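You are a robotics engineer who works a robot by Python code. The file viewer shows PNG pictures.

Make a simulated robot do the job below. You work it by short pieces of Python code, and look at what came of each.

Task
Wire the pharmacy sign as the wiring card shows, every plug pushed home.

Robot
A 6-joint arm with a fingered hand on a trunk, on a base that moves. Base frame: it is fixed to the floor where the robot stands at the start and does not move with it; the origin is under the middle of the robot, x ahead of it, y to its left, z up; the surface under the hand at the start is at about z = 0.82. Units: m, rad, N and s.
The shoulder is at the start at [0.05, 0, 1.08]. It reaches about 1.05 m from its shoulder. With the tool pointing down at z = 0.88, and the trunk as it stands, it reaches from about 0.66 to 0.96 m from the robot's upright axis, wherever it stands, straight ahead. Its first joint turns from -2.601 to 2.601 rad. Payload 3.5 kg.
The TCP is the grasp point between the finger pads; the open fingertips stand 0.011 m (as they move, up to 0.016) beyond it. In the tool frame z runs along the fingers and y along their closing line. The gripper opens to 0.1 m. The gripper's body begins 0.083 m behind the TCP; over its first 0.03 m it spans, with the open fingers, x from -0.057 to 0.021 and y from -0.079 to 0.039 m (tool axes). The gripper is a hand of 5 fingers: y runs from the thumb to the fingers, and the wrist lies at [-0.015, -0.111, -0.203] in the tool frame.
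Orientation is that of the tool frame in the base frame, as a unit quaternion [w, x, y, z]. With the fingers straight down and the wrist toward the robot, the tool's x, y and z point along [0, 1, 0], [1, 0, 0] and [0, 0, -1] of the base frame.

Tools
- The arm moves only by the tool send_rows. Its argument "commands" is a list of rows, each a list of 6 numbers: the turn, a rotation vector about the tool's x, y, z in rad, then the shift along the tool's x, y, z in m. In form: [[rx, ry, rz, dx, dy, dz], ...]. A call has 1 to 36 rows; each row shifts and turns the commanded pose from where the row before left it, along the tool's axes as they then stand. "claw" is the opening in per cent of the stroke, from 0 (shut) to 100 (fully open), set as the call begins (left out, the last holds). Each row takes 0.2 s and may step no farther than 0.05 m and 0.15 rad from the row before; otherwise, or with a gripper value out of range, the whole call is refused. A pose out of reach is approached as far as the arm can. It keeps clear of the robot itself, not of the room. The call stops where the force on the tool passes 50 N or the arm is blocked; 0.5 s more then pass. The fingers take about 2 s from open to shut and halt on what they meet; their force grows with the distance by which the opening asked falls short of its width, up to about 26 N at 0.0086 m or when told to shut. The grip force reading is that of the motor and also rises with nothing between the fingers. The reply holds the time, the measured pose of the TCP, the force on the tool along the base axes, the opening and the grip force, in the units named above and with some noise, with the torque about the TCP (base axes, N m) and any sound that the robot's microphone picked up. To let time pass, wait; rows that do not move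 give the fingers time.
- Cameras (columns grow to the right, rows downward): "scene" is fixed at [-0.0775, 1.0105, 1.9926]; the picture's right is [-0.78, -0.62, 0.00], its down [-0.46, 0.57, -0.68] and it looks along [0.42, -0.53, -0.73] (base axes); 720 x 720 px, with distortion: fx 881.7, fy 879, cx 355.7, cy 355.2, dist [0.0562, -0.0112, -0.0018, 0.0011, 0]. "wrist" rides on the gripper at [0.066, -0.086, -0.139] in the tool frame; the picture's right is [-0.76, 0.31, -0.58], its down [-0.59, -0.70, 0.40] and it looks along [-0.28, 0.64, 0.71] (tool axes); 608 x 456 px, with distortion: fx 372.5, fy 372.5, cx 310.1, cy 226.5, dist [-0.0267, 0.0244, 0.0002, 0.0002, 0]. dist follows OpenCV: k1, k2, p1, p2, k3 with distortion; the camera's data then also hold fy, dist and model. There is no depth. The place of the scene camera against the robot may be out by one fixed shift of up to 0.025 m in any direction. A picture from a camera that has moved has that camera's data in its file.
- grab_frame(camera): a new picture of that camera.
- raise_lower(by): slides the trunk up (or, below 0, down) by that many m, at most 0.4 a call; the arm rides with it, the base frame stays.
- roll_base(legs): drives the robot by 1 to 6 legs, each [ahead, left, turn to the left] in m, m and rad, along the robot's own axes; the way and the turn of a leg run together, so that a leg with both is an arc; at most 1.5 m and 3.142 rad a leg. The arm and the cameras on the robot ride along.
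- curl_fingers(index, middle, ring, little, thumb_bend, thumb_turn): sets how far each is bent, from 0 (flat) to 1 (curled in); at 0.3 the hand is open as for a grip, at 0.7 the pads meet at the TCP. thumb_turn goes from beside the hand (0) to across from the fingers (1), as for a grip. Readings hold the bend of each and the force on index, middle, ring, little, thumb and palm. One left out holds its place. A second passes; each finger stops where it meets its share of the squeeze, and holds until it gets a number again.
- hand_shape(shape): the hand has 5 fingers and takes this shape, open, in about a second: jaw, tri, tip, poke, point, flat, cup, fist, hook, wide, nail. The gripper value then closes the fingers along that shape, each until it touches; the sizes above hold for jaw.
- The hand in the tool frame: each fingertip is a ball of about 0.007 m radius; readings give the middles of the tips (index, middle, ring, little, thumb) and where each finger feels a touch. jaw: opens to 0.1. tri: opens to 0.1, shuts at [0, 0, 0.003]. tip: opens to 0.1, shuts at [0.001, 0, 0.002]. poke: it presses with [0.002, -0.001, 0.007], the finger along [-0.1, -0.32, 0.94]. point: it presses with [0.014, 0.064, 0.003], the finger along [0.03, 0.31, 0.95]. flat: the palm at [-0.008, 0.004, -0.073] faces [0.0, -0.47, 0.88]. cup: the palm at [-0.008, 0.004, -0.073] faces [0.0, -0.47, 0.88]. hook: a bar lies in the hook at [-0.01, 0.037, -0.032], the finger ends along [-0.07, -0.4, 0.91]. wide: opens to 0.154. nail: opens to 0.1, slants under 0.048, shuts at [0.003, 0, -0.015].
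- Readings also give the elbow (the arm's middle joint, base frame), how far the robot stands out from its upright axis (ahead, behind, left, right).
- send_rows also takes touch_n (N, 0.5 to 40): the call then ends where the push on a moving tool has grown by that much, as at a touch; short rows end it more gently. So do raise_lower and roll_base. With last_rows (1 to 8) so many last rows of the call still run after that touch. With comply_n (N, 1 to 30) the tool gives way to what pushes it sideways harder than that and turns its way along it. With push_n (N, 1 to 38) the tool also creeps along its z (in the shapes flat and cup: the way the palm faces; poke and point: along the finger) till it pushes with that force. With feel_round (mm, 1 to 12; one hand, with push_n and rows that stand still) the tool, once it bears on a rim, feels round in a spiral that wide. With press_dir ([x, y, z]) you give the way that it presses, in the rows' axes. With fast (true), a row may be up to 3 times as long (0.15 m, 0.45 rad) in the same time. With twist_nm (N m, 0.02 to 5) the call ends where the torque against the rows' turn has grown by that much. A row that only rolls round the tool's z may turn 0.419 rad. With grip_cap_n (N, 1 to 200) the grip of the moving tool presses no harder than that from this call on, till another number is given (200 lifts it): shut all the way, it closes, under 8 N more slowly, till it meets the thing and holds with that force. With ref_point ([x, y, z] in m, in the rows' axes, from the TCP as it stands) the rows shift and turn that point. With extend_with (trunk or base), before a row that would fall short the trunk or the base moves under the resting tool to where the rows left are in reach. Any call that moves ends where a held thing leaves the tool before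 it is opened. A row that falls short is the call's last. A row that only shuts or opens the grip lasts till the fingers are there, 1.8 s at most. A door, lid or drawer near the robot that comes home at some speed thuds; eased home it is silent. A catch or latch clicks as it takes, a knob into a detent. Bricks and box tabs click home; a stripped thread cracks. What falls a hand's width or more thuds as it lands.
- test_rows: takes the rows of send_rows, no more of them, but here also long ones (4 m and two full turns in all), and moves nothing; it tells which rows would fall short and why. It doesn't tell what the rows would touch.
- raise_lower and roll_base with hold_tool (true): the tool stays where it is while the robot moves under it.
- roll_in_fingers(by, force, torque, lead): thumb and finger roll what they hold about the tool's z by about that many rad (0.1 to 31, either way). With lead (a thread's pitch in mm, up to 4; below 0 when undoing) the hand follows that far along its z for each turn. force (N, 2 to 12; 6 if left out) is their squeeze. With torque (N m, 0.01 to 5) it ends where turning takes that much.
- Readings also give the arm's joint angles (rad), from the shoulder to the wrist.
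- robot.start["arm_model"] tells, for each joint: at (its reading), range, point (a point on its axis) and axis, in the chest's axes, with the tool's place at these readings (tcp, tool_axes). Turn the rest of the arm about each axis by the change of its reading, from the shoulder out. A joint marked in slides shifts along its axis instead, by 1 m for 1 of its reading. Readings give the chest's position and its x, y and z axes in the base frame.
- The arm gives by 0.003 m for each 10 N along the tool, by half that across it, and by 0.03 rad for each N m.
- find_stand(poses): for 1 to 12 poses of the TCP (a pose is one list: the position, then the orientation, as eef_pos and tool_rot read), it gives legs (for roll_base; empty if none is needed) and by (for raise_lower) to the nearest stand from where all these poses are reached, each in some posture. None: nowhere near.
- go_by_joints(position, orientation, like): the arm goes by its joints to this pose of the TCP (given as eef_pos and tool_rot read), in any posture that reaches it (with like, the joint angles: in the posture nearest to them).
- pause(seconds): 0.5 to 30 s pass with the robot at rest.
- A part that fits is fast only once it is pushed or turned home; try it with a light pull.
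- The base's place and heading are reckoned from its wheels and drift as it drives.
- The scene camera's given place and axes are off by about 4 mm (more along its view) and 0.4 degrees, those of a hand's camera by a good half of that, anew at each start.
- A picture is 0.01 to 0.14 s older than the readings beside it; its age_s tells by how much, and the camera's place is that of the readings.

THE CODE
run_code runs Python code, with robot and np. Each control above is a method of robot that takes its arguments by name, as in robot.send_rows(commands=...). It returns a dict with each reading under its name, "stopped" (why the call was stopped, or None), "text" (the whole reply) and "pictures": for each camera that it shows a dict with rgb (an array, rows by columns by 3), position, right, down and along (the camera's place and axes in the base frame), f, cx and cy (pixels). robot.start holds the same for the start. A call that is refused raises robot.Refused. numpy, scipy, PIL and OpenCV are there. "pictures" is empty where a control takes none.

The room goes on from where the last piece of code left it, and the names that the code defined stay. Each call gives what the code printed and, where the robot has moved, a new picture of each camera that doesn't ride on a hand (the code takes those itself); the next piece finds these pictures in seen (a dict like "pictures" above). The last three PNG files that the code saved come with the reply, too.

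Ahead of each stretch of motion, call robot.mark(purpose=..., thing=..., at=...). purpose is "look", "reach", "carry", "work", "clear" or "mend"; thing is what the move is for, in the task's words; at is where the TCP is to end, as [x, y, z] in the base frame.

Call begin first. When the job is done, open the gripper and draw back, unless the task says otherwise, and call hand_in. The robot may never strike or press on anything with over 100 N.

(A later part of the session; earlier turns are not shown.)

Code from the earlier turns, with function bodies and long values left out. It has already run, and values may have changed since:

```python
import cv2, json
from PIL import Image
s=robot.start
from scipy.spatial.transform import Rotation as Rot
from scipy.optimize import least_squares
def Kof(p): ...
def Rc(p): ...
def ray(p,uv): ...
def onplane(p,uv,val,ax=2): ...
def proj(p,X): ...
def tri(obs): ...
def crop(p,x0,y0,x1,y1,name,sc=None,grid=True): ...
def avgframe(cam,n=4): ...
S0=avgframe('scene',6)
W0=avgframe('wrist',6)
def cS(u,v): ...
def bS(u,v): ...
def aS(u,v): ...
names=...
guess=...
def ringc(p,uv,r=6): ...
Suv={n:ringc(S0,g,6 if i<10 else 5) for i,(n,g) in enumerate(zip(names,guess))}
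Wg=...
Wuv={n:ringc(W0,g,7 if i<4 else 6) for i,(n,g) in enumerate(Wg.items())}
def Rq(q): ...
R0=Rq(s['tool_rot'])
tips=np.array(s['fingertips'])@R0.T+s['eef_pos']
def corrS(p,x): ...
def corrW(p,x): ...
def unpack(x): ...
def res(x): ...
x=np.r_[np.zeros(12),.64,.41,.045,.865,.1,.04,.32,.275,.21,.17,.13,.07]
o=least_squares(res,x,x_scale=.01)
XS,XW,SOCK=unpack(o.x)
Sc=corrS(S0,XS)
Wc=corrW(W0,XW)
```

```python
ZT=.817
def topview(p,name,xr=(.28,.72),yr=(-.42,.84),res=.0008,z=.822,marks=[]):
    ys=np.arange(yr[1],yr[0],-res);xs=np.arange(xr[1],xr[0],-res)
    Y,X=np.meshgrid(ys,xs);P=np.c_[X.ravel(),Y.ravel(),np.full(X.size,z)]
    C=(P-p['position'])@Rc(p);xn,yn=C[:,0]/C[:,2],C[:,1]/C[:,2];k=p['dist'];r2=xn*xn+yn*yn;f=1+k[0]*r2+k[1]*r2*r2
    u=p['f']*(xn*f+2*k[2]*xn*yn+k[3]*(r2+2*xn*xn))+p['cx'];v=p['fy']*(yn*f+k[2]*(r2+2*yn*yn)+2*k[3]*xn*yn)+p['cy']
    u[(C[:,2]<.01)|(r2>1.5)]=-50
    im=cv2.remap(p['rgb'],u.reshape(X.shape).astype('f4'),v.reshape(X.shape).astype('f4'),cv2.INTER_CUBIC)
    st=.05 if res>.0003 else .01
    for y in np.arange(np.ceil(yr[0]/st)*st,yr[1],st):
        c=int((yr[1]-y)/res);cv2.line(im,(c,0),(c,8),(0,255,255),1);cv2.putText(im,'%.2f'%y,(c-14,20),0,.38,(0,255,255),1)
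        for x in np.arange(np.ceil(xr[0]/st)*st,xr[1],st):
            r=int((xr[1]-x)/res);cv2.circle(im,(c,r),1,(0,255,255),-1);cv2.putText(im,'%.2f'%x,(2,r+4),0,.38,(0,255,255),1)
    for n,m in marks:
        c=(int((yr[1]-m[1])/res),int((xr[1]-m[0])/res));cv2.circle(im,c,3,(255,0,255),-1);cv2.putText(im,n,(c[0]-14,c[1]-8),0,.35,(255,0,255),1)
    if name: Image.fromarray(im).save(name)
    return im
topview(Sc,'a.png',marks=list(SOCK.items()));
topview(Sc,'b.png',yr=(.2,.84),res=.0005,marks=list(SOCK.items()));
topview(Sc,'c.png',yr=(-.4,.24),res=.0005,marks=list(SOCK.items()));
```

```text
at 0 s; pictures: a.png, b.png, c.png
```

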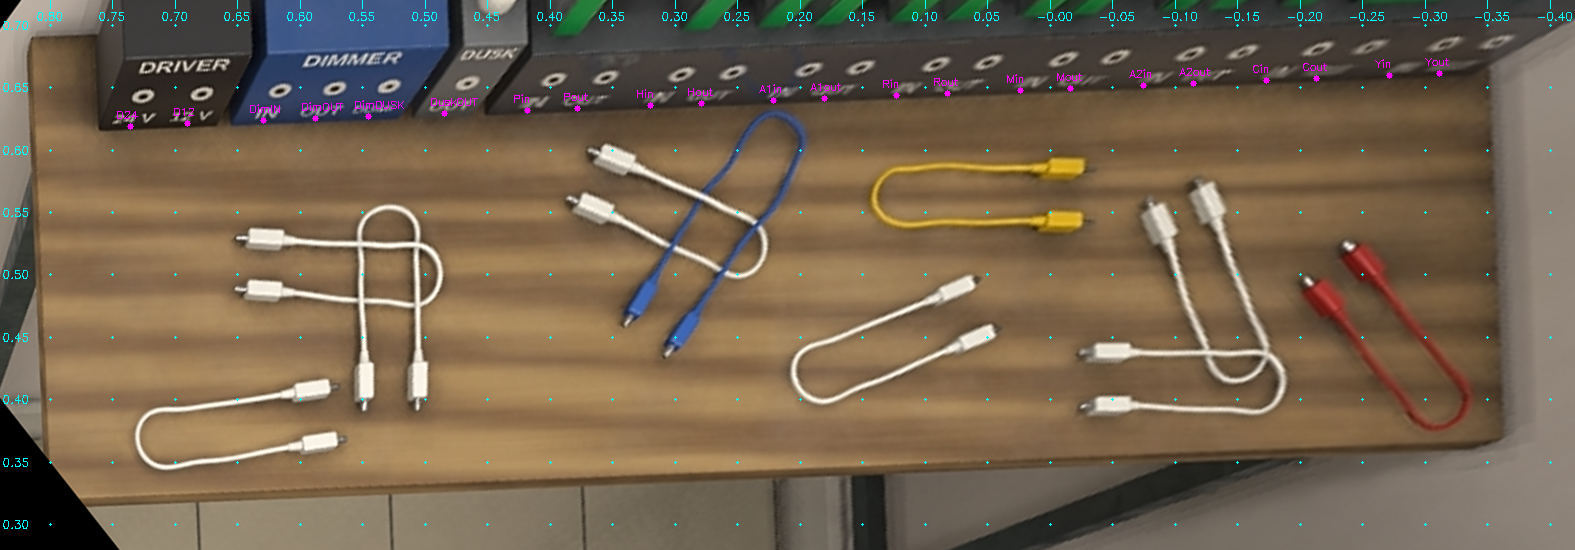

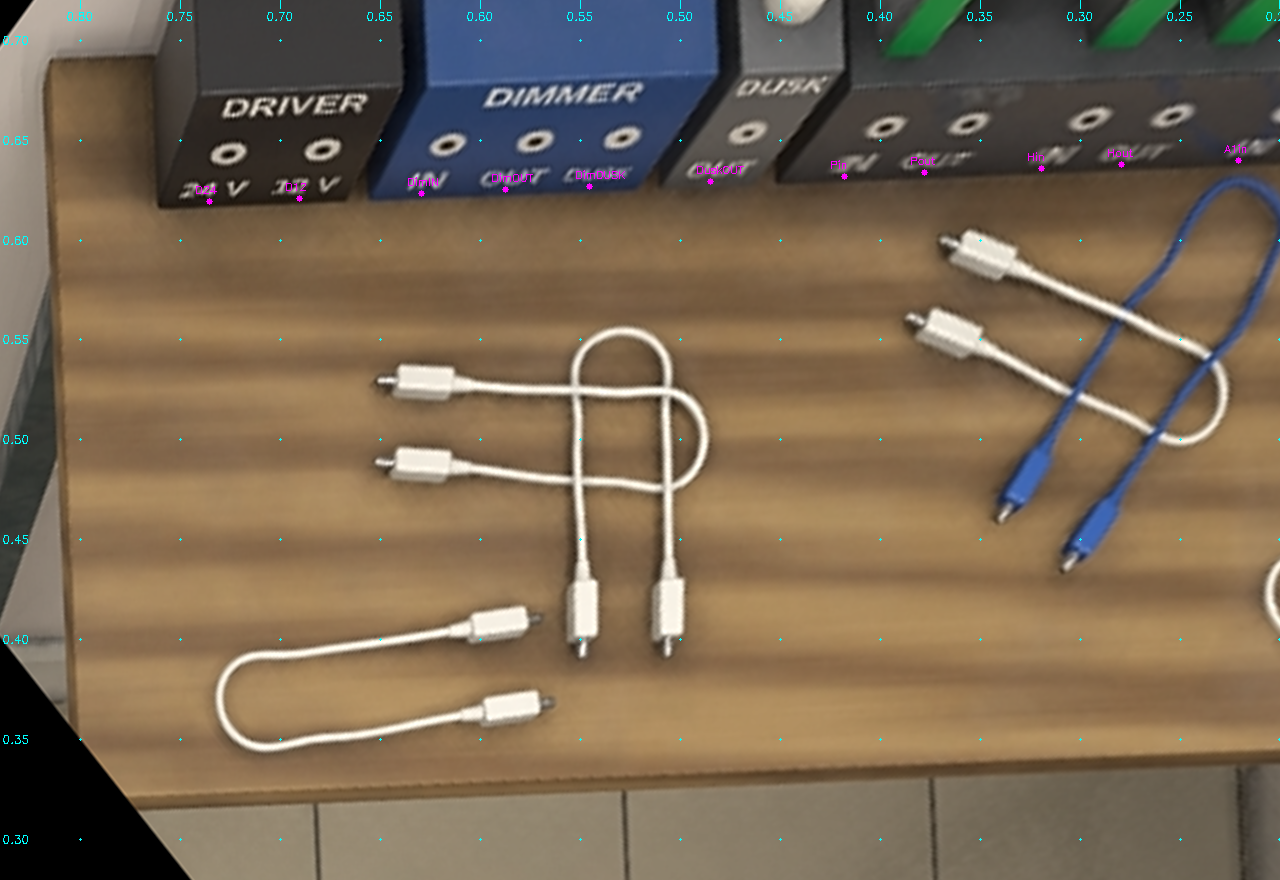

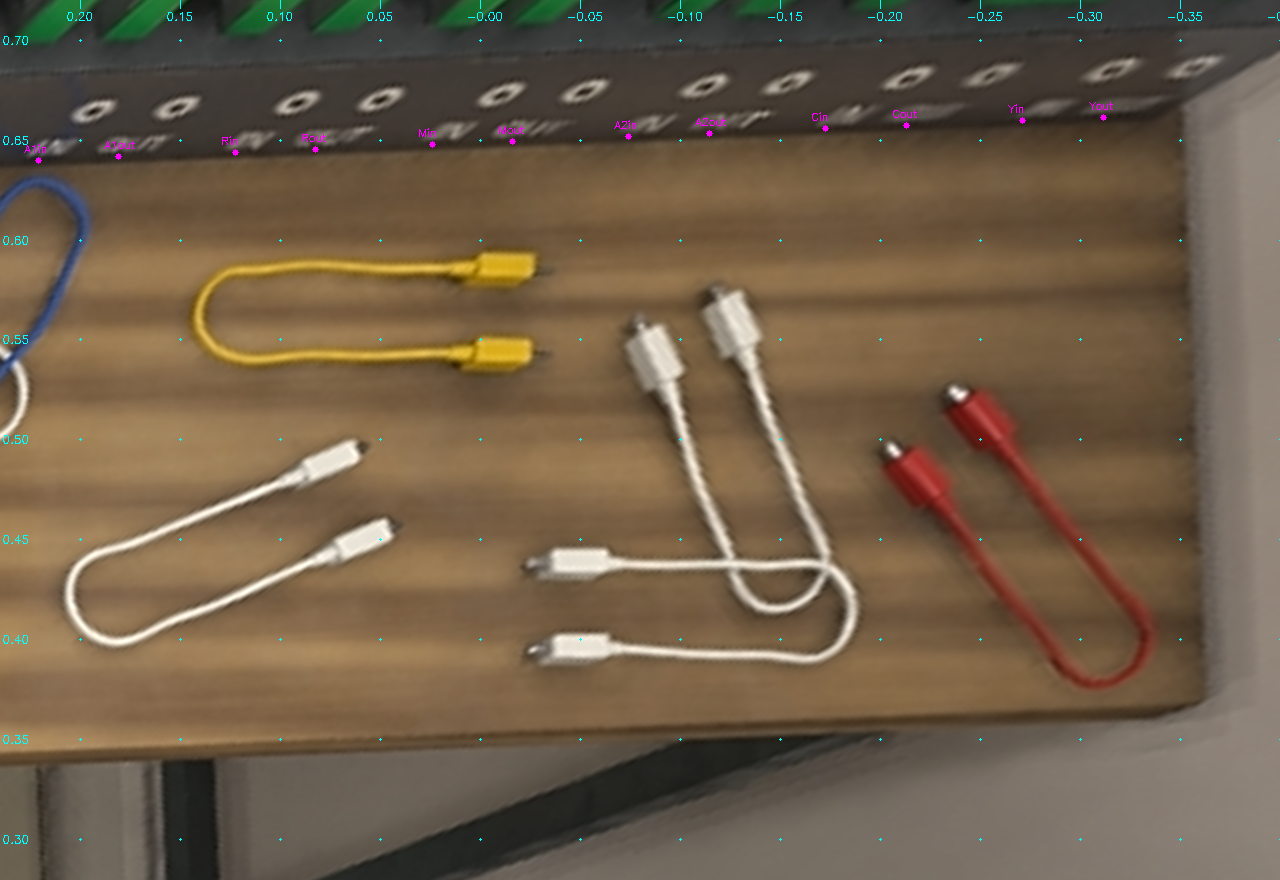

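```python
AM=s['arm_model'];AT=np.array(AM['at']);PT=np.array(AM['point']);AX=np.array(AM['axis']);RG=np.array(AM['range'])
TA=np.array(AM['tool_axes']).T;u_,_,v_=np.linalg.svd(TA);TA=u_@v_
def fk(q):
    R=np.eye(3);t=np.zeros(3)
    for i in range(7):
        if i==2: continue
        a=AX[i]/np.linalg.norm(AX[i]);d=q[i]-AT[i]
        if i==3: Ri=np.eye(3);ti=a*d
        else: Ri=Rot.from_rotvec(a*d).as_matrix();ti=PT[i]-Ri@PT[i]
        t=R@ti+t;R=R@Ri
    return R@np.array(AM['tcp'])+t,R@TA
WT=TA.T@(PT[5]-np.array(AM['tcp']));FT=TA.T@(AX[6]/np.linalg.norm(AX[6]))
def wrap(a):return (a+np.pi)%(2*np.pi)-np.pi
def ik(P,R,chest,head=0.,flip=False):
    H=Rot.from_euler('z',head).as_matrix();P=H.T@(np.array(P)-chest);R=H.T@R
    v=P+R@WT-PT[1];r=np.linalg.norm(v);q=np.zeros(7)
    q[0]=-np.arctan2(v[1],v[0]);q[1]=np.pi/2+np.arcsin(v[2]/r);q[3]=r-.48
    a=AX/np.maximum(np.linalg.norm(AX,axis=1)[:,None],1e-9)
    R12=(Rot.from_rotvec(a[0]*(q[0]-AT[0]))*Rot.from_rotvec(a[1]*(q[1]-AT[1]))).as_matrix()
    M=R12.T@R@TA.T;f=M@a[6]
    b=np.arccos(np.clip(f@a[4],-1,1));q[5]=b if flip else -b
    R6=Rot.from_rotvec(a[5]*(q[5]-AT[5])).as_matrix();f0=R6@a[6]
    p0=f0-a[4]*(f0@a[4]);p1=f-a[4]*(f@a[4]);d5=np.arctan2(np.cross(p0,p1)@a[4],p0@p1)
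    R5=Rot.from_rotvec(a[4]*d5).as_matrix();d7=Rot.from_matrix((R5@R6).T@M).as_rotvec()@a[6]
    q[4]=wrap(AT[4]+d5);q[6]=wrap(AT[6]+d7);return q
def margin(q):
    m=np.minimum(q-RG[:,0],RG[:,1]-q);m[2]=9;m[3]*=5;return m.min()
def toolR(yaw,tilt,roll=0,rev=False):
    y,a=np.radians(yaw),np.radians(tilt);d=np.array([np.cos(y),np.sin(y),0]);Z=np.array([0,0,1.])
    x=d*np.cos(a)+Z*np.sin(a);z=d*np.sin(a)-Z*np.cos(a)
    if rev:x=-x
    return Rot.from_rotvec(d*np.radians(roll)).as_matrix()@np.array([x,np.cross(z,x),z]).T
print(ik(s['eef_pos'],R0,np.array(s['chest position'])))
picks={'red':((.48,-.218),38),'red2':((.508,-.25),38),'yel':((.543,-.011),-90),'blue':((.454,.293),150),'A':((.408,.591),-83),'B':((.488,.63),90),'C':((.415,.506),180),'D':((.553,.366),65),'E':((.45,.058),-65),'F':((.438,-.049),90),'G':((.558,-.126),20)}
for ch in [(-.16,.32,1.2),(-.18,.25,1.2)]:
    print(ch)
    for n,(xy,yw) in picks.items():
        q=ik([*xy,.825],toolR(yw,30),np.array(ch));q2=ik([*xy,.9],toolR(yw,30),np.array(ch));print(n,q,round(margin(q),2),round(margin(q2),2))
    q=ik([.543,-.011,.825],toolR(-90,45,rev=True),np.array(ch));print('yelrev',q)
    for n in ['D12','Pin','Rin','Yin']:
        q=ik(SOCK[n]-[.018,0,0],toolR(2.3,30),np.array(ch));print(n,q,round(margin(q),2))
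    q=ik(SOCK['DuskOUT']-[.018,0,0],toolR(2.3,45,rev=True),np.array(ch));print('rev',q)
```

```text
[ 0.7783  2.2875  0.      0.035   0.4459 -1.7738 -0.5709]
(-0.16, 0.32, 1.2)
red [ 0.879   1.2737  0.      0.2273  0.6699 -0.6622 -0.2006] 0.52 0.61
red2 [ 0.8774  1.2903  0.      0.2681  0.6559 -0.6744 -0.1821] 0.32 0.4
yel [ 0.2761  1.3158  0.      0.3409 -0.6079 -1.8553  3.0348] -0.05 0.02
blue [ 0.2888  1.255   0.      0.1868  0.7455 -1.5921 -1.2732] 0.42 0.33
A [-0.5749  1.2952  0.      0.281  -0.1108 -2.0953 -2.5249] -0.09 -0.18
B [-0.3819  1.1949  0.      0.0841  0.3639 -0.4233  0.2885] 0.42 0.31
C [-0.1164  1.2596  0.      0.1964  0.7041 -1.6703 -1.3546] 0.34 0.25
D [ 0.0209  1.1878  0.      0.0742  0.3148 -0.4062  0.3557] 0.37 0.25
E [ 0.1797  1.2497  0.      0.1761 -0.7395 -1.5999  2.8188] 0.18 0.26
F [ 0.8359  1.2631  0.      0.2037  0.8505 -1.2538 -0.9335] 0.6 0.68
G [ 0.6296  1.2608  0.      0.1988 -0.0107 -0.454   0.7787] 0.6 0.71
yelrev [ 0.3506  1.2047  0.      0.1379 -0.9024 -0.4253  0.0639]
D12 [-0.676   1.3501  0.      0.3006 -0.8128 -1.4546  2.5298] 0.15
Pin [-0.3257  1.3094  0.      0.1813 -0.8443 -1.1757  2.3235] 0.65
Rin [ 0.1464  1.3034  0.      0.1668 -0.7695 -0.8384  1.9569] 0.64
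Yin [ 0.6537  1.3597  0.      0.3356 -0.3722 -0.6071  1.2793] -0.02
rev [-0.0811  1.2693  0.      0.1431  1.0083 -0.7524 -2.3936]
(-0.18, 0.25, 1.2)
red [ 0.7847  1.2569  0.      0.1908  0.6129 -0.595  -0.0951] 0.59 0.7
red2 [ 0.7889  1.2753  0.      0.2313  0.6012 -0.6124 -0.0824] 0.5 0.59
yel [ 0.1847  1.3168  0.      0.3443 -0.5615 -1.9051  3.1116] -0.11 -0.06
blue [ 0.1743  1.2566  0.      0.1901  0.7798 -1.518  -1.1934] 0.49 0.41
A [-0.6356  1.314   0.      0.3353 -0.0611 -2.119  -2.4588] -0.11 -0.2
B [-0.4826  1.2236  0.      0.1286  0.1812 -0.4255  0.5279] 0.56 0.54
C [-0.2161  1.2732  0.      0.2263  0.7399 -1.6176 -1.274 ] 0.39 0.31
D [-0.1106  1.2029  0.      0.0958  0.0725 -0.3973  0.671 ] 0.48 0.37
E [ 0.0652  1.255   0.      0.1868 -0.6983 -1.6756  2.8973] 0.1 0.18
F [ 0.7355  1.2466  0.      0.1701  0.863  -1.1708 -0.8801] 0.58 0.7
G [ 0.52    1.2509  0.      0.1786 -0.1916 -0.4547  1.0176] 0.59 0.7
yelrev [ 0.2242  1.2043  0.      0.1373 -0.9925 -0.5211  0.2157]
D12 [-0.7272  1.3659  0.      0.3598 -0.8041 -1.5017  2.553 ] -0.14
Pin [-0.4136  1.3255  0.      0.2238 -0.839  -1.2499  2.3711] 0.54
Rin [ 0.033   1.3089  0.      0.18   -0.8009 -0.9197  2.0524] 0.65
Yin [ 0.566   1.3534  0.      0.3124 -0.4664 -0.6364  1.4181] 0.1
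rev [-0.1905  1.2827  0.      0.1712  0.9601 -0.6726 -2.288 ]
at 0 s; pictures: none, as the robot has not moved
```

```python
LAST=s
def st(r,full=False):
    global LAST;LAST=r
    if full: print(r['text']);return r
    print('t',r.get('clock'),'pos',r['eef_pos'],'F',r['ft_force'],'T',r['torque'],'gap',r['finger_gap'],'gf',r['grasp_force'],'stopped',r['stopped'])
    known=('clock','eef_pos','tool_rot','ft_force','torque','finger_gap','grasp_force','shape','bend','finger forces','fingertips','joint angles','elbow','trunk travel','robot x','stands out','chest ')
    ex=[l for l in r['text'].split('\n') if l.strip() and not l.startswith(known)]
    if ex:print('   ',' | '.join(ex))
    return r
robot.mark(purpose='reach',thing='red cable plug',at=[.48,-.218,.825])
st(robot.roll_base(legs=[[-.13,.33,0]]),True)
if not LAST['stopped']:
    st(robot.raise_lower(by=.11))
    st(robot.hand_shape(shape='tip'),True)
W1=avgframe('wrist');Image.fromarray(W1['rgb']).resize((1216,912),Image.BICUBIC).save('a.png')
```

```text
clock: 2.2
eef_pos: [0.3083, 0.0686, 1.2157]
tool_rot: [0.002, 0.706, 0.708, -0.001]
ft_force: [0.0, 1.3, 0.8]
torque: [-0.06, -0.02, -0.06]
finger_gap: 0.0999
grasp_force: 0.0
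shape: jaw
bend: [0.3, 0.3, 0.3, 0.3, 0.3, 0.98]
finger forces: [0.0, 0.0, 0.1, 0.1, 0.0, 0.0]
fingertips: [[0.0062, 0.0546, 0.0001], [-0.0109, 0.0569, 0.0031], [-0.0285, 0.0575, 0.0001], [-0.0426, 0.0535, -0.0215], [-0.0007, -0.058, 0.0038]]
joint angles: [0.78, 2.29, 0.0, 0.035, 0.447, -1.775, -0.572]
elbow: [0.1449, 0.1034, 1.3515]
trunk travel left (down, up): [-0.575, 0.135]
robot x, y, heading: [-0.1255, 0.3274, 0.004]
stands out: [0.506, 0.325, 0.31, 0.321]
chest position: [-0.1263, 0.3256, 1.079]
chest axes: [[1.0, -0.0006, 0.0006], [0.0006, 1.0, -0.0021], [-0.0006, 0.0021, 1.0]]
t 4.1 pos [0.3104, 0.067, 1.3253] F [0.1, 0.4, 0.2] T [-0.03, -0.01, -0.01] gap 0.0999 gf 0.1 stopped None
clock: 5.0
eef_pos: [0.3103, 0.067, 1.3256]
tool_rot: [0.001, 0.706, 0.708, -0.001]
ft_force: [-0.7, -0.6, 0.1]
torque: [-0.01, 0.02, 0.01]
finger_gap: 0.0998
grasp_force: 0.1
shape: tip
bend: [0.3, 0.87, 0.9, 0.91, 0.29, 0.98]
finger forces: [0.0, 0.1, 0.0, 0.1, 0.0, 0.1]
fingertips: [[0.0007, 0.0555, 0.0001], [-0.0088, -0.0092, -0.026], [-0.0244, -0.015, -0.0353], [-0.0343, -0.0136, -0.0411], [-0.0007, -0.058, 0.0038]]
joint angles: [0.778, 2.293, 0.0, 0.035, 0.447, -1.778, -0.569]
elbow: [0.1466, 0.1014, 1.4652]
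trunk travel left (down, up): [-0.685, 0.025]
robot x, y, heading: [-0.1253, 0.327, 0.004]
stands out: [0.501, 0.325, 0.31, 0.323]
chest position: [-0.1255, 0.3234, 1.1873]
chest axes: [[1.0, -0.0006, -0.0001], [0.0006, 1.0, 0.0], [0.0001, 0.0, 1.0]]
at 5 s; pictures: scene, a.png
```

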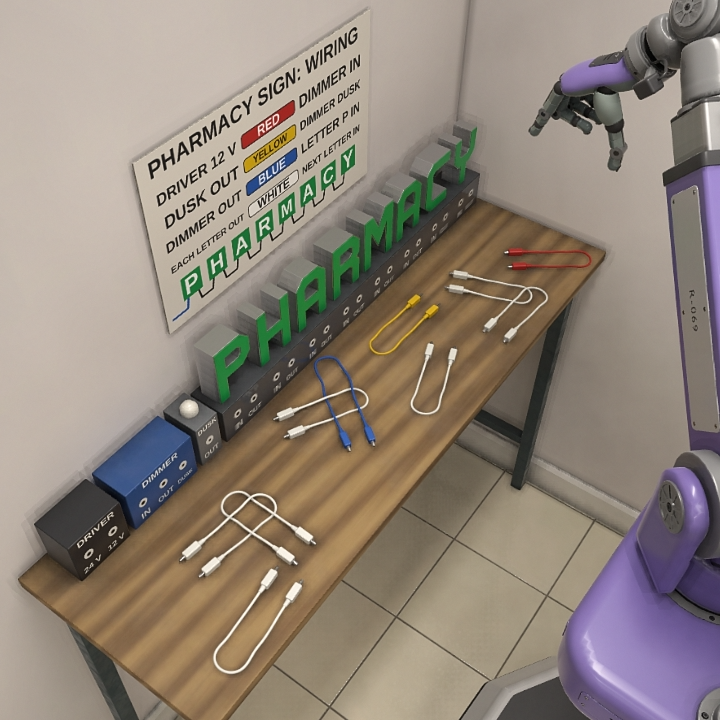

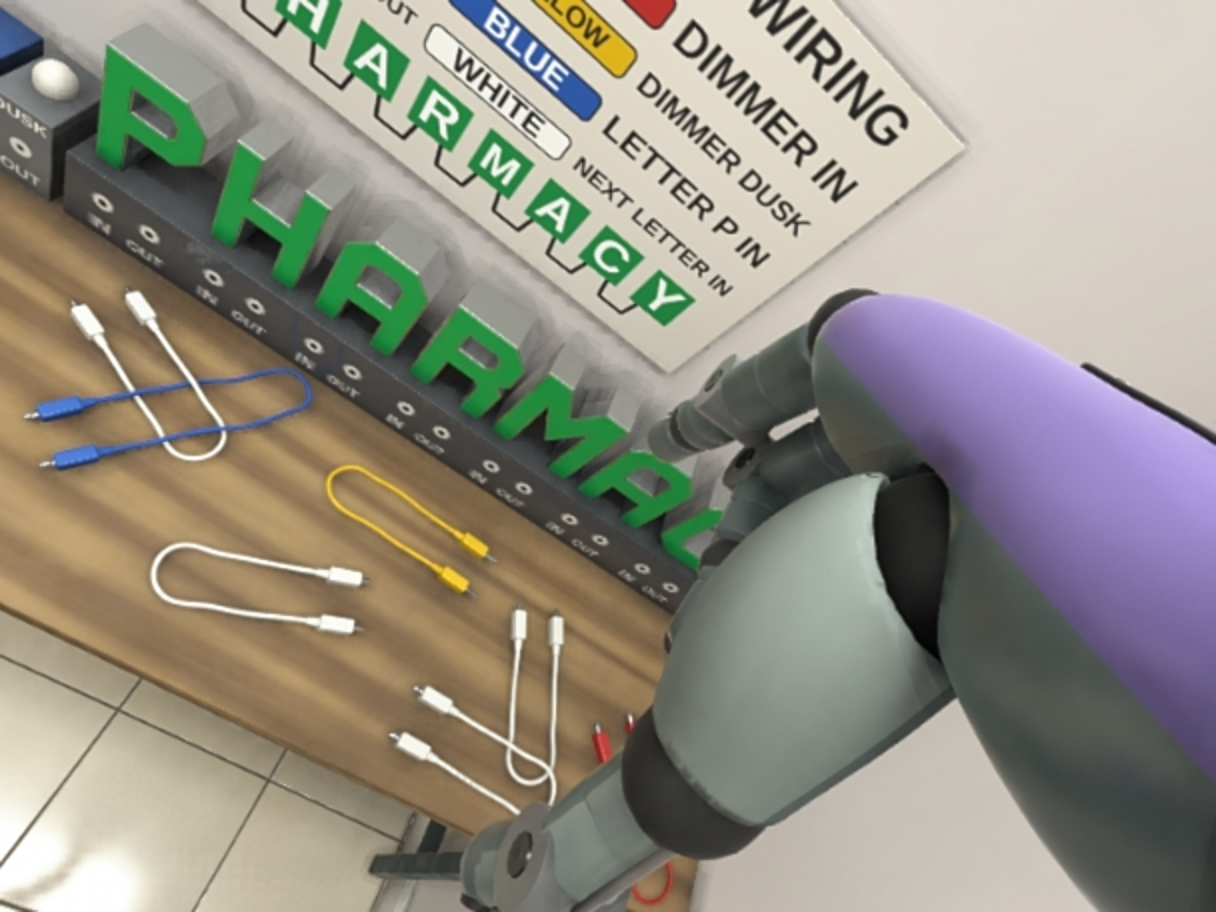

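```python
def projN(p,P):
    C=(P-p['position'])@Rc(p);z=np.maximum(C[...,2],1e-3);xn,yn=C[...,0]/z,C[...,1]/z;k=p['dist'];r2=xn*xn+yn*yn;f=1+k[0]*r2+k[1]*r2*r2
    return np.stack([p['f']*(xn*f+2*k[2]*xn*yn+k[3]*(r2+2*xn*xn))+p['cx'],p['fy']*(yn*f+k[2]*(r2+2*yn*yn)+2*k[3]*xn*yn)+p['cy']],-1)
def patch(p,c,e1,e2,h,res):
    t=np.arange(-h,h+res/2,res);A,B=np.meshgrid(t,t);P=c+A[...,None]*e1+B[...,None]*e2
    uv=projN(p,P).astype('f4');return cv2.remap(p['rgb'],uv[...,0],uv[...,1],cv2.INTER_CUBIC)
RO,RI=.0062,.0028
def findring(p,c,yaw=.04,h=.016):
    e1=np.array([np.sin(yaw),-np.cos(yaw),0]);e2=np.array([0,0,-1.]);res=.0002
    uv=projN(p,c);H,Wd=p['rgb'].shape[:2]
    if not(10<uv[0]<Wd-10 and 10<uv[1]<H-10) or ((c-p['position'])@p['along'])<.03:return None,0
    g=patch(p,c,e1,e2,h,res).astype('f4')[...,:2].mean(2)
    t=np.arange(-.0085,.00851,res);A,B=np.meshgrid(t,t);r=np.hypot(A,B)
    T=cv2.GaussianBlur(((r<RO)&(r>RI)).astype('f4'),(0,0),3)
    m=cv2.matchTemplate(g,T,cv2.TM_CCOEFF_NORMED);_,sc,_,(i,j)=cv2.minMaxLoc(m)
    if i in(0,m.shape[1]-1) or j in(0,m.shape[0]-1):return None,0
    di=(m[j,i-1]-m[j,i+1])/(2*(m[j,i-1]-2*m[j,i]+m[j,i+1]));dj=(m[j-1,i]-m[j+1,i])/(2*(m[j-1,i]-2*m[j,i]+m[j+1,i]))
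    o=(m.shape[0]-1)/2
    return projN(p,c+e1*(i+di-o)*res+e2*(j+dj-o)*res),sc
R1=Rq(LAST['tool_rot']);print('cam in tool',R1.T@(W1['position']-LAST['eef_pos']),R1.T@Rc(W1));print(R0.T@(W0['position']-s['eef_pos']),R0.T@Rc(W0))
W1c=corrW(W1,XW)
for n in names:
    uv,sc=findring(W1c,SOCK[n],h=.022)
    if uv is not None:print(n,uv,round(sc,2),uv-projN(W1c,SOCK[n]))
e1=np.array([np.sin(.04),-np.cos(.04),0]);e2=np.array([0,0,-1.])
Image.fromarray(np.hstack([patch(Wc,SOCK['Min'],e1,e2,.02,.0001),patch(Sc,SOCK['D12'],e1,e2,.02,.0001),patch(W1c,SOCK['Pout'],e1,e2,.02,.0001)])).save('a.png')
for i in range(3):
    q=robot.grab_frame(camera='wrist')['pictures']['wrist'];print(q['position'],q['along'])
```

```text
cam in tool [ 0.0655 -0.0868 -0.139 ] [[-0.7585 -0.5863 -0.2845]
 [ 0.3038 -0.7044  0.6415]
 [-0.5765  0.4002  0.7124]]
[ 0.0643 -0.0868 -0.1398] [[-0.7566 -0.5889 -0.2842]
 [ 0.3073 -0.7039  0.6404]
 [-0.5772  0.3972  0.7135]]
Pin [ 50.8314 100.9478] 0.56 [5.0307 2.2277]
Pout [ 74.0724 116.6879] 0.56 [4.636  1.9964]
Hin [106.1581 138.4051] 0.54 [4.3857 1.8174]
Hout [127.2162 152.7181] 0.59 [4.1434 1.6878]
A1in [156.3904 172.5421] 0.6 [3.9111 1.5608]
A1out [175.6923 185.5937] 0.57 [3.7209 1.3859]
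Rin [202.5699 203.8502] 0.57 [3.5829 1.3153]
Rout [220.2313 215.7842] 0.56 [3.2917 1.0762]
Min [245.0514 232.6912] 0.57 [3.193  1.0974]
Mout [261.3981 243.5681] 0.54 [2.9652 0.751 ]
A2in [284.3887 259.2048] 0.62 [2.9371 0.813 ]
A2out [299.5898 269.5765] 0.65 [2.8211 0.8292]
Cin [320.6715 283.843 ] 0.63 [2.6226 0.7189]
Cout [334.7994 293.4185] 0.6 [2.5839 0.7302]
Yin [346.071 305.409] 0.11 [-5.8374 -0.5666]
Yout [367.0542 317.7351] 0.08 [2.0267 2.9123]
[0.2233 0.1326 1.4644] [ 0.6424 -0.2847 -0.7116]
[0.2233 0.1326 1.4644] [ 0.6424 -0.2847 -0.7116]
[0.2233 0.1326 1.4644] [ 0.6424 -0.2847 -0.7116]
at 5 s; pictures: a.png
```

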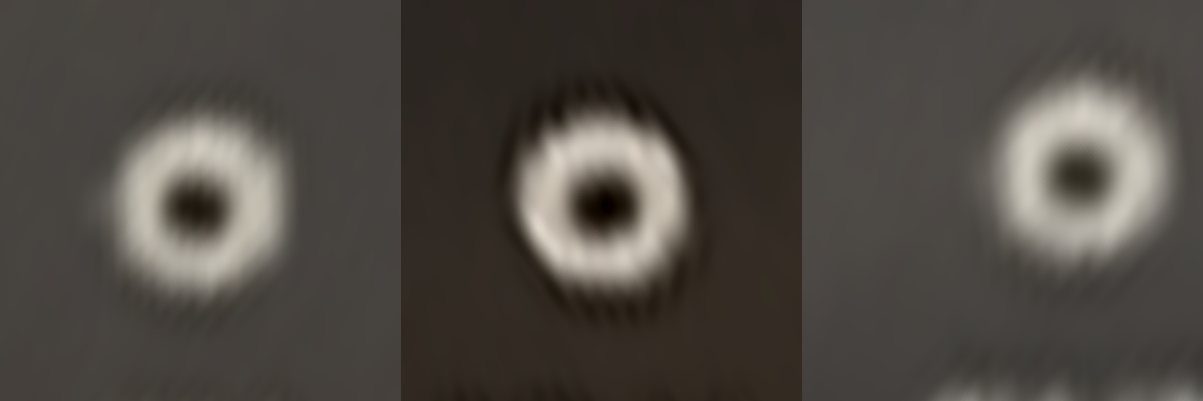

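```python
RO,RI=.0085,.0035
def findring(p,c,yaw=None,h=.018):
    yaw=YAW if yaw is None else yaw
    e1=np.array([np.sin(yaw),-np.cos(yaw),0]);e2=np.array([0,0,-1.]);res=.0002
    uv=projN(p,c);H,Wd=p['rgb'].shape[:2]
    if not(12<uv[0]<Wd-12 and 12<uv[1]<H-12) or ((c-p['position'])@p['along'])<.03:return None,0
    g=patch(p,c,e1,e2,h,res).astype('f4')[...,:2].mean(2)
    t=np.arange(-.011,.01101,res);A,B=np.meshgrid(t,t);r=np.hypot(A,B)
    T=cv2.GaussianBlur(((r<RO)&(r>RI)).astype('f4'),(0,0),3)
    m=cv2.matchTemplate(g,T,cv2.TM_CCOEFF_NORMED);_,sc,_,(i,j)=cv2.minMaxLoc(m)
    if i in(0,m.shape[1]-1) or j in(0,m.shape[0]-1):return None,0
    di=(m[j,i-1]-m[j,i+1])/(2*(m[j,i-1]-2*m[j,i]+m[j,i+1]));dj=(m[j-1,i]-m[j+1,i])/(2*(m[j-1,i]-2*m[j,i]+m[j+1,i]))
    o=(m.shape[0]-1)/2
    return projN(p,c+e1*(i+di-o)*res+e2*(j+dj-o)*res),sc
YAW=.0404
OBS=[];STAND=1;EXTRA=[]
def rings(pc,h=.018,thr=.85):
    d={}
    for n in names:
        uv,sc=findring(pc,SOCK[n],h=h)
        if uv is not None and sc>thr:d[n]=uv
    return d
Suv=rings(Sc,thr=.6);print(len(Suv))
OBS.append(dict(p=W0,k=0,uv=rings(Wc)));OBS.append(dict(p=W1,k=1,uv=rings(W1c,.025)))
print([len(o['uv']) for o in OBS])
C0=np.array([.6,.2,0])
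def Tk(t):
    R=Rot.from_euler('z',t[2]).as_matrix();return R,C0-R@C0+np.array([t[0],t[1],0])
XB=o.x.copy()
def BA(verbose=True):
    global XB,XS,XW,SOCK,YAW,TK,SOCKW
    ns=STAND;no=len(OBS)
    def split(x):
        return x[:24],[np.zeros(3)]+[x[24+3*i:27+3*i] for i in range(ns)],x[24+3*ns:].reshape(no,6)
    def f(x):
        b,ts,ds=split(x);xs,xw,P=unpack(b);a=corrS(S0,xs);r=[]
        r+=list(((projN(a,np.array([P[n] for n in Suv]))-np.array(list(Suv.values())))/.15).ravel())
        r+=list((projN(a,tips[0])-(557.9,73.6))/.8)+list((projN(a,tips[4])-(622.3,97.3))/.8)
        c=corrW(W0,xw)
        for i,uv in [(0,(327.5,213)),(1,(346.5,232.5)),(2,(371.5,245.5))]: r+=list((projN(c,tips[i])-uv)/2)
        for ob,d in zip(OBS,ds):
            R,t=Tk(ts[ob['k']]);c=corrW(ob['p'],xw+d)
            X=np.array([P[n] for n in ob['uv']])@R.T+t
            r+=list(((projN(c,X)-np.array(list(ob['uv'].values())))/.25).ravel())
            r+=list(d[:3]/.0004)+list(d[3:]/.0012)
        for k,n,X,sg in EXTRA:
            R,t=Tk(ts[k]);r+=list((R@P[n]+t-X)/sg)
        r+=list(xs[:3]/.014)+list(xs[3:]/.005)+list(xw[:3]/.002)+list(xw[3:]/.003)
        for t in ts[1:]:r+=list(t/np.array([.02,.02,.02]))
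        return np.array(r)
    x0=np.r_[XB[:24],np.zeros(3*ns+6*no)]
    o=least_squares(f,x0,x_scale=.003,loss='soft_l1',f_scale=2.,max_nfev=30);XB=o.x
    b,ts,ds=split(XB);XS,XW,SOCKW=unpack(b);TK=Tk(ts[STAND]);SOCK={n:TK[0]@v+TK[1] for n,v in SOCKW.items()};YAW=b[14]+ts[STAND][2]
    if verbose:
        sd=np.sqrt(np.diag(np.linalg.inv(o.jac.T@o.jac)))
        print('cost',round(o.cost,1),'n',len(o.fun),'XW',XW,'row',b[12:18],'T',ts[-1],'yaw',round(np.degrees(YAW),2));print('  sd',sd[6:16],' last d',ds[-1])
def scenecam(p):
    q=corrS(p,XS);R,t=TK;q['position']=R@q['position']+t
    for k in('right','down','along'):q[k]=R@q[k]
    return q
BA()
# ---- plug model fit
from scipy.spatial import ConvexHull
from scipy.ndimage import map_coordinates
DIM=dict(L=.025,W=.011,H=.011,PL=.010,PR=.002)
def plugR(yaw,pitch=0,roll=0): return Rot.from_euler('ZYX',[yaw,-pitch,roll]).as_matrix()
def boxpts(D): return np.array([[a*D['L']/2,b*D['W']/2,c*D['H']/2] for a in(-1,1) for b in(-1,1) for c in(-1,1)])
EDG=[(i,j) for i in range(8) for j in range(i) if bin(i^j).count('1')==1]
def drawplug(p,c,R,name=None,half=None,sc=None,D=None,extra=[],size=600):
    D=D or DIM;uv=projN(p,boxpts(D)@R.T+c);m=projN(p,c)
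    half=half or int(max(16,.03*p['f']/np.linalg.norm(c-p['position'])));sc=size/(2*half)
    M=np.array([[sc,0,-(m[0]-half)*sc],[0,sc,-(m[1]-half)*sc]]);im=cv2.warpAffine(p['rgb'],M,(size,size),flags=cv2.INTER_CUBIC)
    f=lambda u:tuple(int(round(v*16)) for v in(M@np.r_[u,1]))
    for i,j in EDG:cv2.line(im,f(uv[i]),f(uv[j]),(0,255,0),1,cv2.LINE_AA,4)
    th=np.linspace(0,6.29,13)
    for xx in(D['L']/2,D['L']/2+D['PL']):
        u=projN(p,np.c_[np.full(13,xx),D['PR']*np.cos(th),D['PR']*np.sin(th)]@R.T+c)
        for a,b in zip(u[:-1],u[1:]):cv2.line(im,f(a),f(b),(0,255,255),1,cv2.LINE_AA,4)
    for X in extra:cv2.circle(im,f(projN(p,X)),48,(255,0,255),-1,cv2.LINE_AA,4)
    if name:Image.fromarray(im).save(name)
    return im
def feat(rgb,col):
    f=rgb.astype('f4');r,g,b=f[...,0],f[...,1],f[...,2]
    return {'white':b,'red':(r-g)*1.3,'yellow':(r+g)/2-b,'blue':(b-r)}[col]
def edgeobs(p,c,R,col,D,srch):
    F=feat(p['rgb'],col);X=boxpts(D);uv=projN(p,X@R.T+c);h=ConvexHull(uv).vertices;out=[]
    ax=projN(p,np.array([[-.04,0,0],[-D['L']/2,0,0],[D['L']/2,0,0],[D['L']/2+D['PL'],0,0]])@R.T+c);ppm=p['f']/np.linalg.norm(c-p['position'])
    def dseg(q,a,b):t=np.clip((q-a)@(b-a)/((b-a)@(b-a)),0,1);return np.linalg.norm(q-a-t*(b-a))
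    for i,j in zip(h,np.roll(h,-1)):
        e=uv[j]-uv[i];ln=np.linalg.norm(e)
        if ln<2.5:continue
        n=np.array([e[1],-e[0]])/ln
        if n@(uv[i]-uv.mean(0))<0:n=-n
        for t in np.linspace(.15,.85,max(2,int(ln/1.5))):
            q=uv[i]+t*e
            if dseg(q+n,ax[0],ax[1])<.0035*ppm or dseg(q+n,ax[2],ax[3])<.0028*ppm:continue
            ss=np.arange(-srch-1,srch+1.01,.25);pp=q+ss[:,None]*n
            v=map_coordinates(F,[pp[:,1],pp[:,0]],order=1,mode='nearest');g=-(v[6:]-v[:-6]);k=np.argmax(g)
            if g[k]<12 or k in(0,len(g)-1):continue
            w=np.clip(g-.6*g[k],0,None)*(abs(np.arange(len(g))-k)<7);s0=(w*ss[3:-3]).sum()/w.sum()
            out.append((X[i]/[D['L'],D['W'],D['H']]*(1-t)+X[j]/[D['L'],D['W'],D['H']]*t,q+s0*n,n))
    return out
def fitplug(ps,xy,yaw,col,z=None,freez=False,freeD=False,it=(3,2,1.5,1.5)):
    x=np.array([xy[0],xy[1],(ZT+DIM['H']/2) if z is None else z,np.radians(yaw),DIM['L'],DIM['W'],DIM['H']]);x00=x.copy()
    sg=np.array([1,1,.01 if freez else 1e-5,1,*([.01]*3 if freeD else [1e-6]*3)])
    for sr in it:
        D=dict(DIM,L=x[4],W=x[5],H=x[6]);ob=[(p,edgeobs(p,x[:3],plugR(x[3]),col,D,sr*max(1,p['f']/np.linalg.norm(x[:3]-p['position'])/1000))) for p in ps]
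        ob=[(p,np.array([a[0] for a in e]),np.array([a[1] for a in e]),np.array([a[2] for a in e])) for p,e in ob if len(e)]
        def f(x):
            r=[((projN(p,(U*x[4:7])@plugR(x[3]).T+x[:3])-Q)*N).sum(1)/.3 for p,U,Q,N in ob]
            return np.concatenate(r+[(x-x00)/sg])
        o=least_squares(f,x,x_scale=[.001,.001,.001,.03,.001,.001,.001],loss='soft_l1');x=o.x
    return x,float(np.median(abs(o.fun[:-7]))*.3),len(o.fun)-7
def w2r(X):return TK[0]@np.array(X)+TK[1]
def camr(p,k):
    q=corrW(p,XW);R,t=TK
    if k==0:
        q['position']=R@q['position']+t
        for kk in('right','down','along'):q[kk]=R@q[kk]
    return q
Sc=scenecam(S0);Wc=camr(W0,0);W1c=camr(W1,1);ims=[]
for xy,yw,col,ps in [((.541,-.087),20,'white',[Sc,Wc,W1c]),((.558,-.126),20,'white',[Sc,Wc,W1c]),((.489,.075),-65,'white',[Sc,W1c]),((.553,.366),65,'white',[Sc,W1c]),((.48,-.218),38,'red',[Sc,Wc])]:
    x,e,n=fitplug(ps,w2r([*xy,0]),yw,col,freez=True,freeD=True);print(x,np.degrees(x[3]),e,n)
    ims.append(np.vstack([drawplug(p,x[:3],plugR(x[3]),D=dict(DIM,L=x[4],W=x[5],H=x[6]),size=320) for p in (ps+ps)[:3]]))
Image.fromarray(np.hstack(ims)).save('a.png')
```

```text
22
[8, 14]
cost 4.8 n 125 XW [-0.0021 -0.002  -0.0001  0.003  -0.0009 -0.0001] row [0.6306 0.4159 0.0405 0.8631 0.0982 0.0401] T [ 0.0027 -0.0052  0.0001] yaw 2.33
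  sd [0.0008 0.0009 0.0016 0.0028 0.0022 0.0022 0.0028 0.0038 0.003  0.0033]  last d [ 0.     -0.     -0.      0.0002 -0.0001  0.0002]
[ 0.5449 -0.0913  0.8245  0.4249  0.0236  0.0115  0.0088] 24.343591960840094 0.05500238011626588 65
[ 0.56   -0.1307  0.8284  0.4319  0.027   0.0118  0.0007] 24.74362788010091 0.04949307957761812 68
[ 0.4903  0.0717  0.8281 -1.1712  0.0259  0.0114  0.0019] -67.1035219559536 0.07045034438030445 42
[0.5564 0.3584 0.8231 1.1691 0.0259 0.0093 0.0118] 66.98424035736208 0.12618692771341367 53
[ 0.4847 -0.2238  0.824   0.7328  0.0262  0.0109  0.0094] 41.98647877086238 0.0337635878538276 52
at 5 s; pictures: a.png
```

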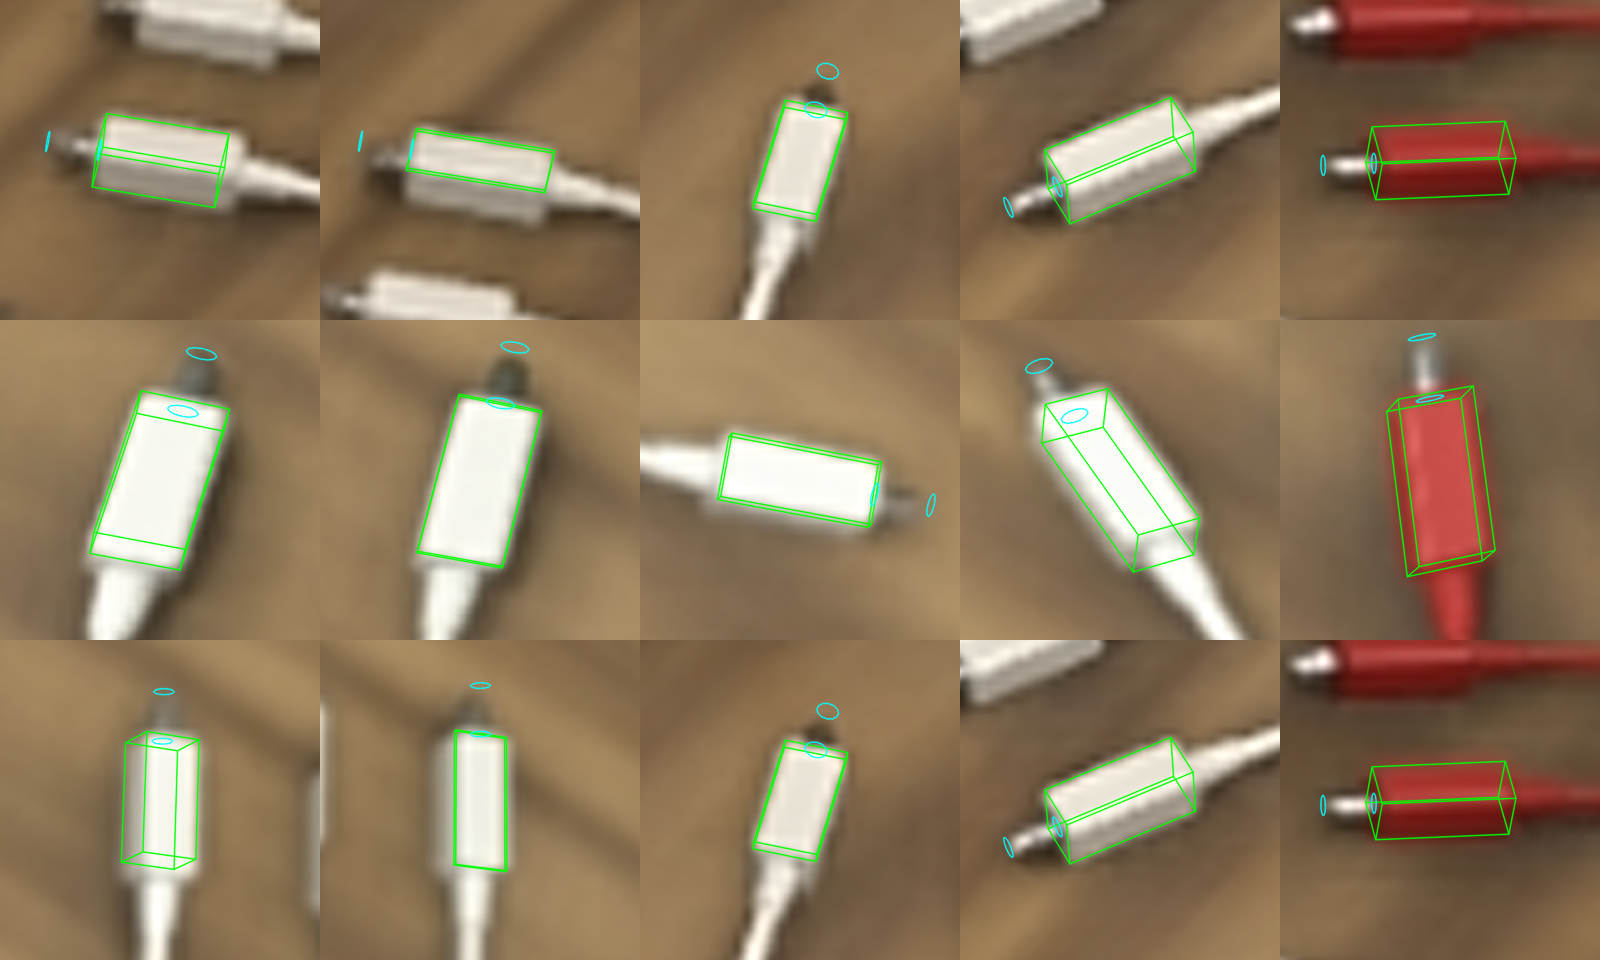

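```python
DIM=dict(L=.026,W=.0115,H=.011,PL=.009,PR=.002);ZT=.8185
def feat(rgb,col):
    f=rgb.astype('f4');r,g,b=f[...,0],f[...,1],f[...,2]
    if col=='white':return np.clip(np.minimum(b-.5*r,(b-70)*.9),-20,62)*2
    return {'red':np.clip(r-1.35*g,-30,70)*1.5,'yellow':np.clip((r+g)/2-1.7*b,-30,100),'blue':np.clip(b-r,-70,70)}[col]
HS=[((-.015,-.111,-.203),.058),((-.015,-.078,-.159),.045),((.066,-.086,-.139),.022),((-.018,-.04,-.115),.04),((-.018,.005,-.09),.038),((.005,.03,-.06),.014),((-.04,.025,-.045),.012),((-.028,.012,-.022),.009),((0,-.035,-.06),.02)]
def envd(X):
    # distance to table, plinth/boxes, letters, walls (row frame)
    o=SOCK['Pin'];d=np.array([np.cos(YAW),np.sin(YAW),0]);l=np.array([-d[1],d[0],0]);a=(X-o)@d;b=(X-o)@l;z=X[2]
    def box(a0,a1,b0,b1,z1):return np.linalg.norm([max(a0-a,0,a-a1),max(b0-b,0,b-b1),max(z-z1,0)])
    return min(box(-.305,1,-.8,.4,ZT),box(0,1,-.76,.035,.893),box(0,1,.035,.345,.912),box(.011,1,-.76,.03,1.006),.065-a,b+.775)
def clear(P,R):
    v=[envd(P+R@np.array(c))-r for c,r in HS];i=int(np.argmin(v));return v[i],i
def cur():return np.array(LAST['eef_pos'],float),Rq(np.array(LAST['tool_rot']))
def mkpath(wps,v=.03,w=.11,blend=.04,start=None,ease=True):
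    # wps: (pos,R[,speed for the leg that ends there]); corners are rounded, ends eased
    P0,R0=start or cur();Ps=[P0]+[np.array(a[0],float) for a in wps];Rs=[R0]+[a[1] for a in wps]
    pts=[P0];rots=[Rot.from_matrix(R0).as_quat()];fine=20
    for i,a in enumerate(wps):
        vv=a[2] if len(a)>2 else v;rv=Rot.from_matrix(Rs[i].T@Rs[i+1]).as_rotvec()
        n=max(2,int(np.ceil(fine*max(np.linalg.norm(Ps[i+1]-Ps[i])/vv,np.linalg.norm(rv)/w))))
        for t in np.arange(1,n+1)/n:
            pts.append(Ps[i]+(Ps[i+1]-Ps[i])*t);q=(Rot.from_matrix(Rs[i])*Rot.from_rotvec(rv*t)).as_quat();rots.append(q if q@rots[-1]>0 else -q)
    Z=np.c_[np.array(pts),np.array(rots)];k=int(fine*2.2) if ease else 1
    if ease:
        Z=np.r_[[Z[0]]*k,Z,[Z[-1]]*k];ker=np.ones(k)/k;Z=np.array([np.convolve(Z[:,j],ker,'valid') for j in range(7)]).T
    n=max(1,int(np.ceil((len(Z)-1)/fine)));idx=np.round(np.arange(1,n+1)/n*(len(Z)-1)).astype(int)
    poses=[(Z[i,:3],Rot.from_quat(Z[i,3:]).as_matrix()) for i in idx];rows=[];P,R=P0,R0
    for p,r in poses:
        rows.append([*Rot.from_matrix(R.T@r).as_rotvec(),*(R.T@(p-P))]);P,R=p,r
    return np.array(rows),poses
def check(poses,verbose=True):
    ch=np.array(LAST['chest position']);ca=np.array(LAST['chest axes']);hd=np.arctan2(ca[0][1],ca[0][0])
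    qs=np.array([ik(p,r,ch,hd) for p,r in poses]);m=[margin(q) for q in qs];c=[clear(p,r) for p,r in poses]
    i=int(np.argmin(m));j=int(np.argmin([a[0] for a in c]));jump=np.abs(np.diff(np.r_[[LAST['joint angles']],qs],axis=0)).max()
    if verbose:print('rows',len(poses),'margin %.2f at %d'%(m[i],i),qs[i].round(2),'clear %.3f (part %d at %d)'%(c[j][0],c[j][1],j),'jump %.2f'%jump)
    return m[i]>0 and c[j][0]>-.001 and jump<1
def go(wps,claw=None,dry=False,force=False,v=.03,w=.11,start=None,ease=True,**kw):
    rows,poses=mkpath(wps,v,w,start=start,ease=ease);ok=check(poses)
    if dry:return ok
    if not(ok or force):raise Exception('path check failed')
    n=int(np.ceil(len(rows)/36))
    for part in np.array_split(rows,n):
        a=dict(commands=part.tolist(),**kw)
        if claw is not None:a['claw']=claw
        r=st(robot.send_rows(**a))
        if r['stopped']:break
    P,R=cur();print('  err',(P-poses[-1][0])*1000,np.degrees(Rot.from_matrix(R@poses[-1][1].T).as_rotvec()).round(2));return r
x,e,n=fitplug([Sc,Wc],w2r([.508,-.25,0]),40,'red');print(x,np.degrees(x[3]),e,n)
TILT=30;PG=x[:3].copy();YG=np.degrees(x[3]);Rg=toolR(YG,TILT)
robot.mark(purpose='reach',thing='red cable plug',at=[PG[0],PG[1],.829])
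go([(PG+[-.03,.04,.14],Rg),(PG+[0,0,.045],Rg,.025)],claw=21,v=.04)
print(LAST['fingertips'],LAST['joint angles'],LAST['chest position'])
Wp=avgframe('wrist');Image.fromarray(Wp['rgb']).resize((1216,912),Image.BICUBIC).save('a.png')
```

```text
[ 0.5126 -0.2554  0.824   0.731   0.026   0.0115  0.011 ] 41.883882388356874 0.13770343759605408 53
rows 19 margin 0.13 at 0 [ 0.78  2.28  0.    0.03  0.45 -1.76 -0.57] clear 0.034 (part 4 at 18) jump 0.08
t 10.0 pos [0.5111, -0.2559, 0.8684] F [0.0, 0.3, 0.1] T [0.01, 0.02, 0.01] gap 0.021 gf 0.0 stopped None
    joints allow a turn about the tool's z of: [1.571, -1.047]
  err [-1.5244 -0.4963 -0.5999] [ 0.26 -0.02 -0.24]
[[0.0008, 0.0174, 0.0035], [-0.0084, -0.0109, -0.032], [-0.0235, -0.0176, -0.0408], [-0.0332, -0.0164, -0.0476], [0.0001, -0.0177, 0.0027]] [0.929, 1.365, 0.0, 0.251, 0.675, -0.803, -0.244] [-0.1258, 0.323, 1.1874]
at 10 s; pictures: scene, a.png
```

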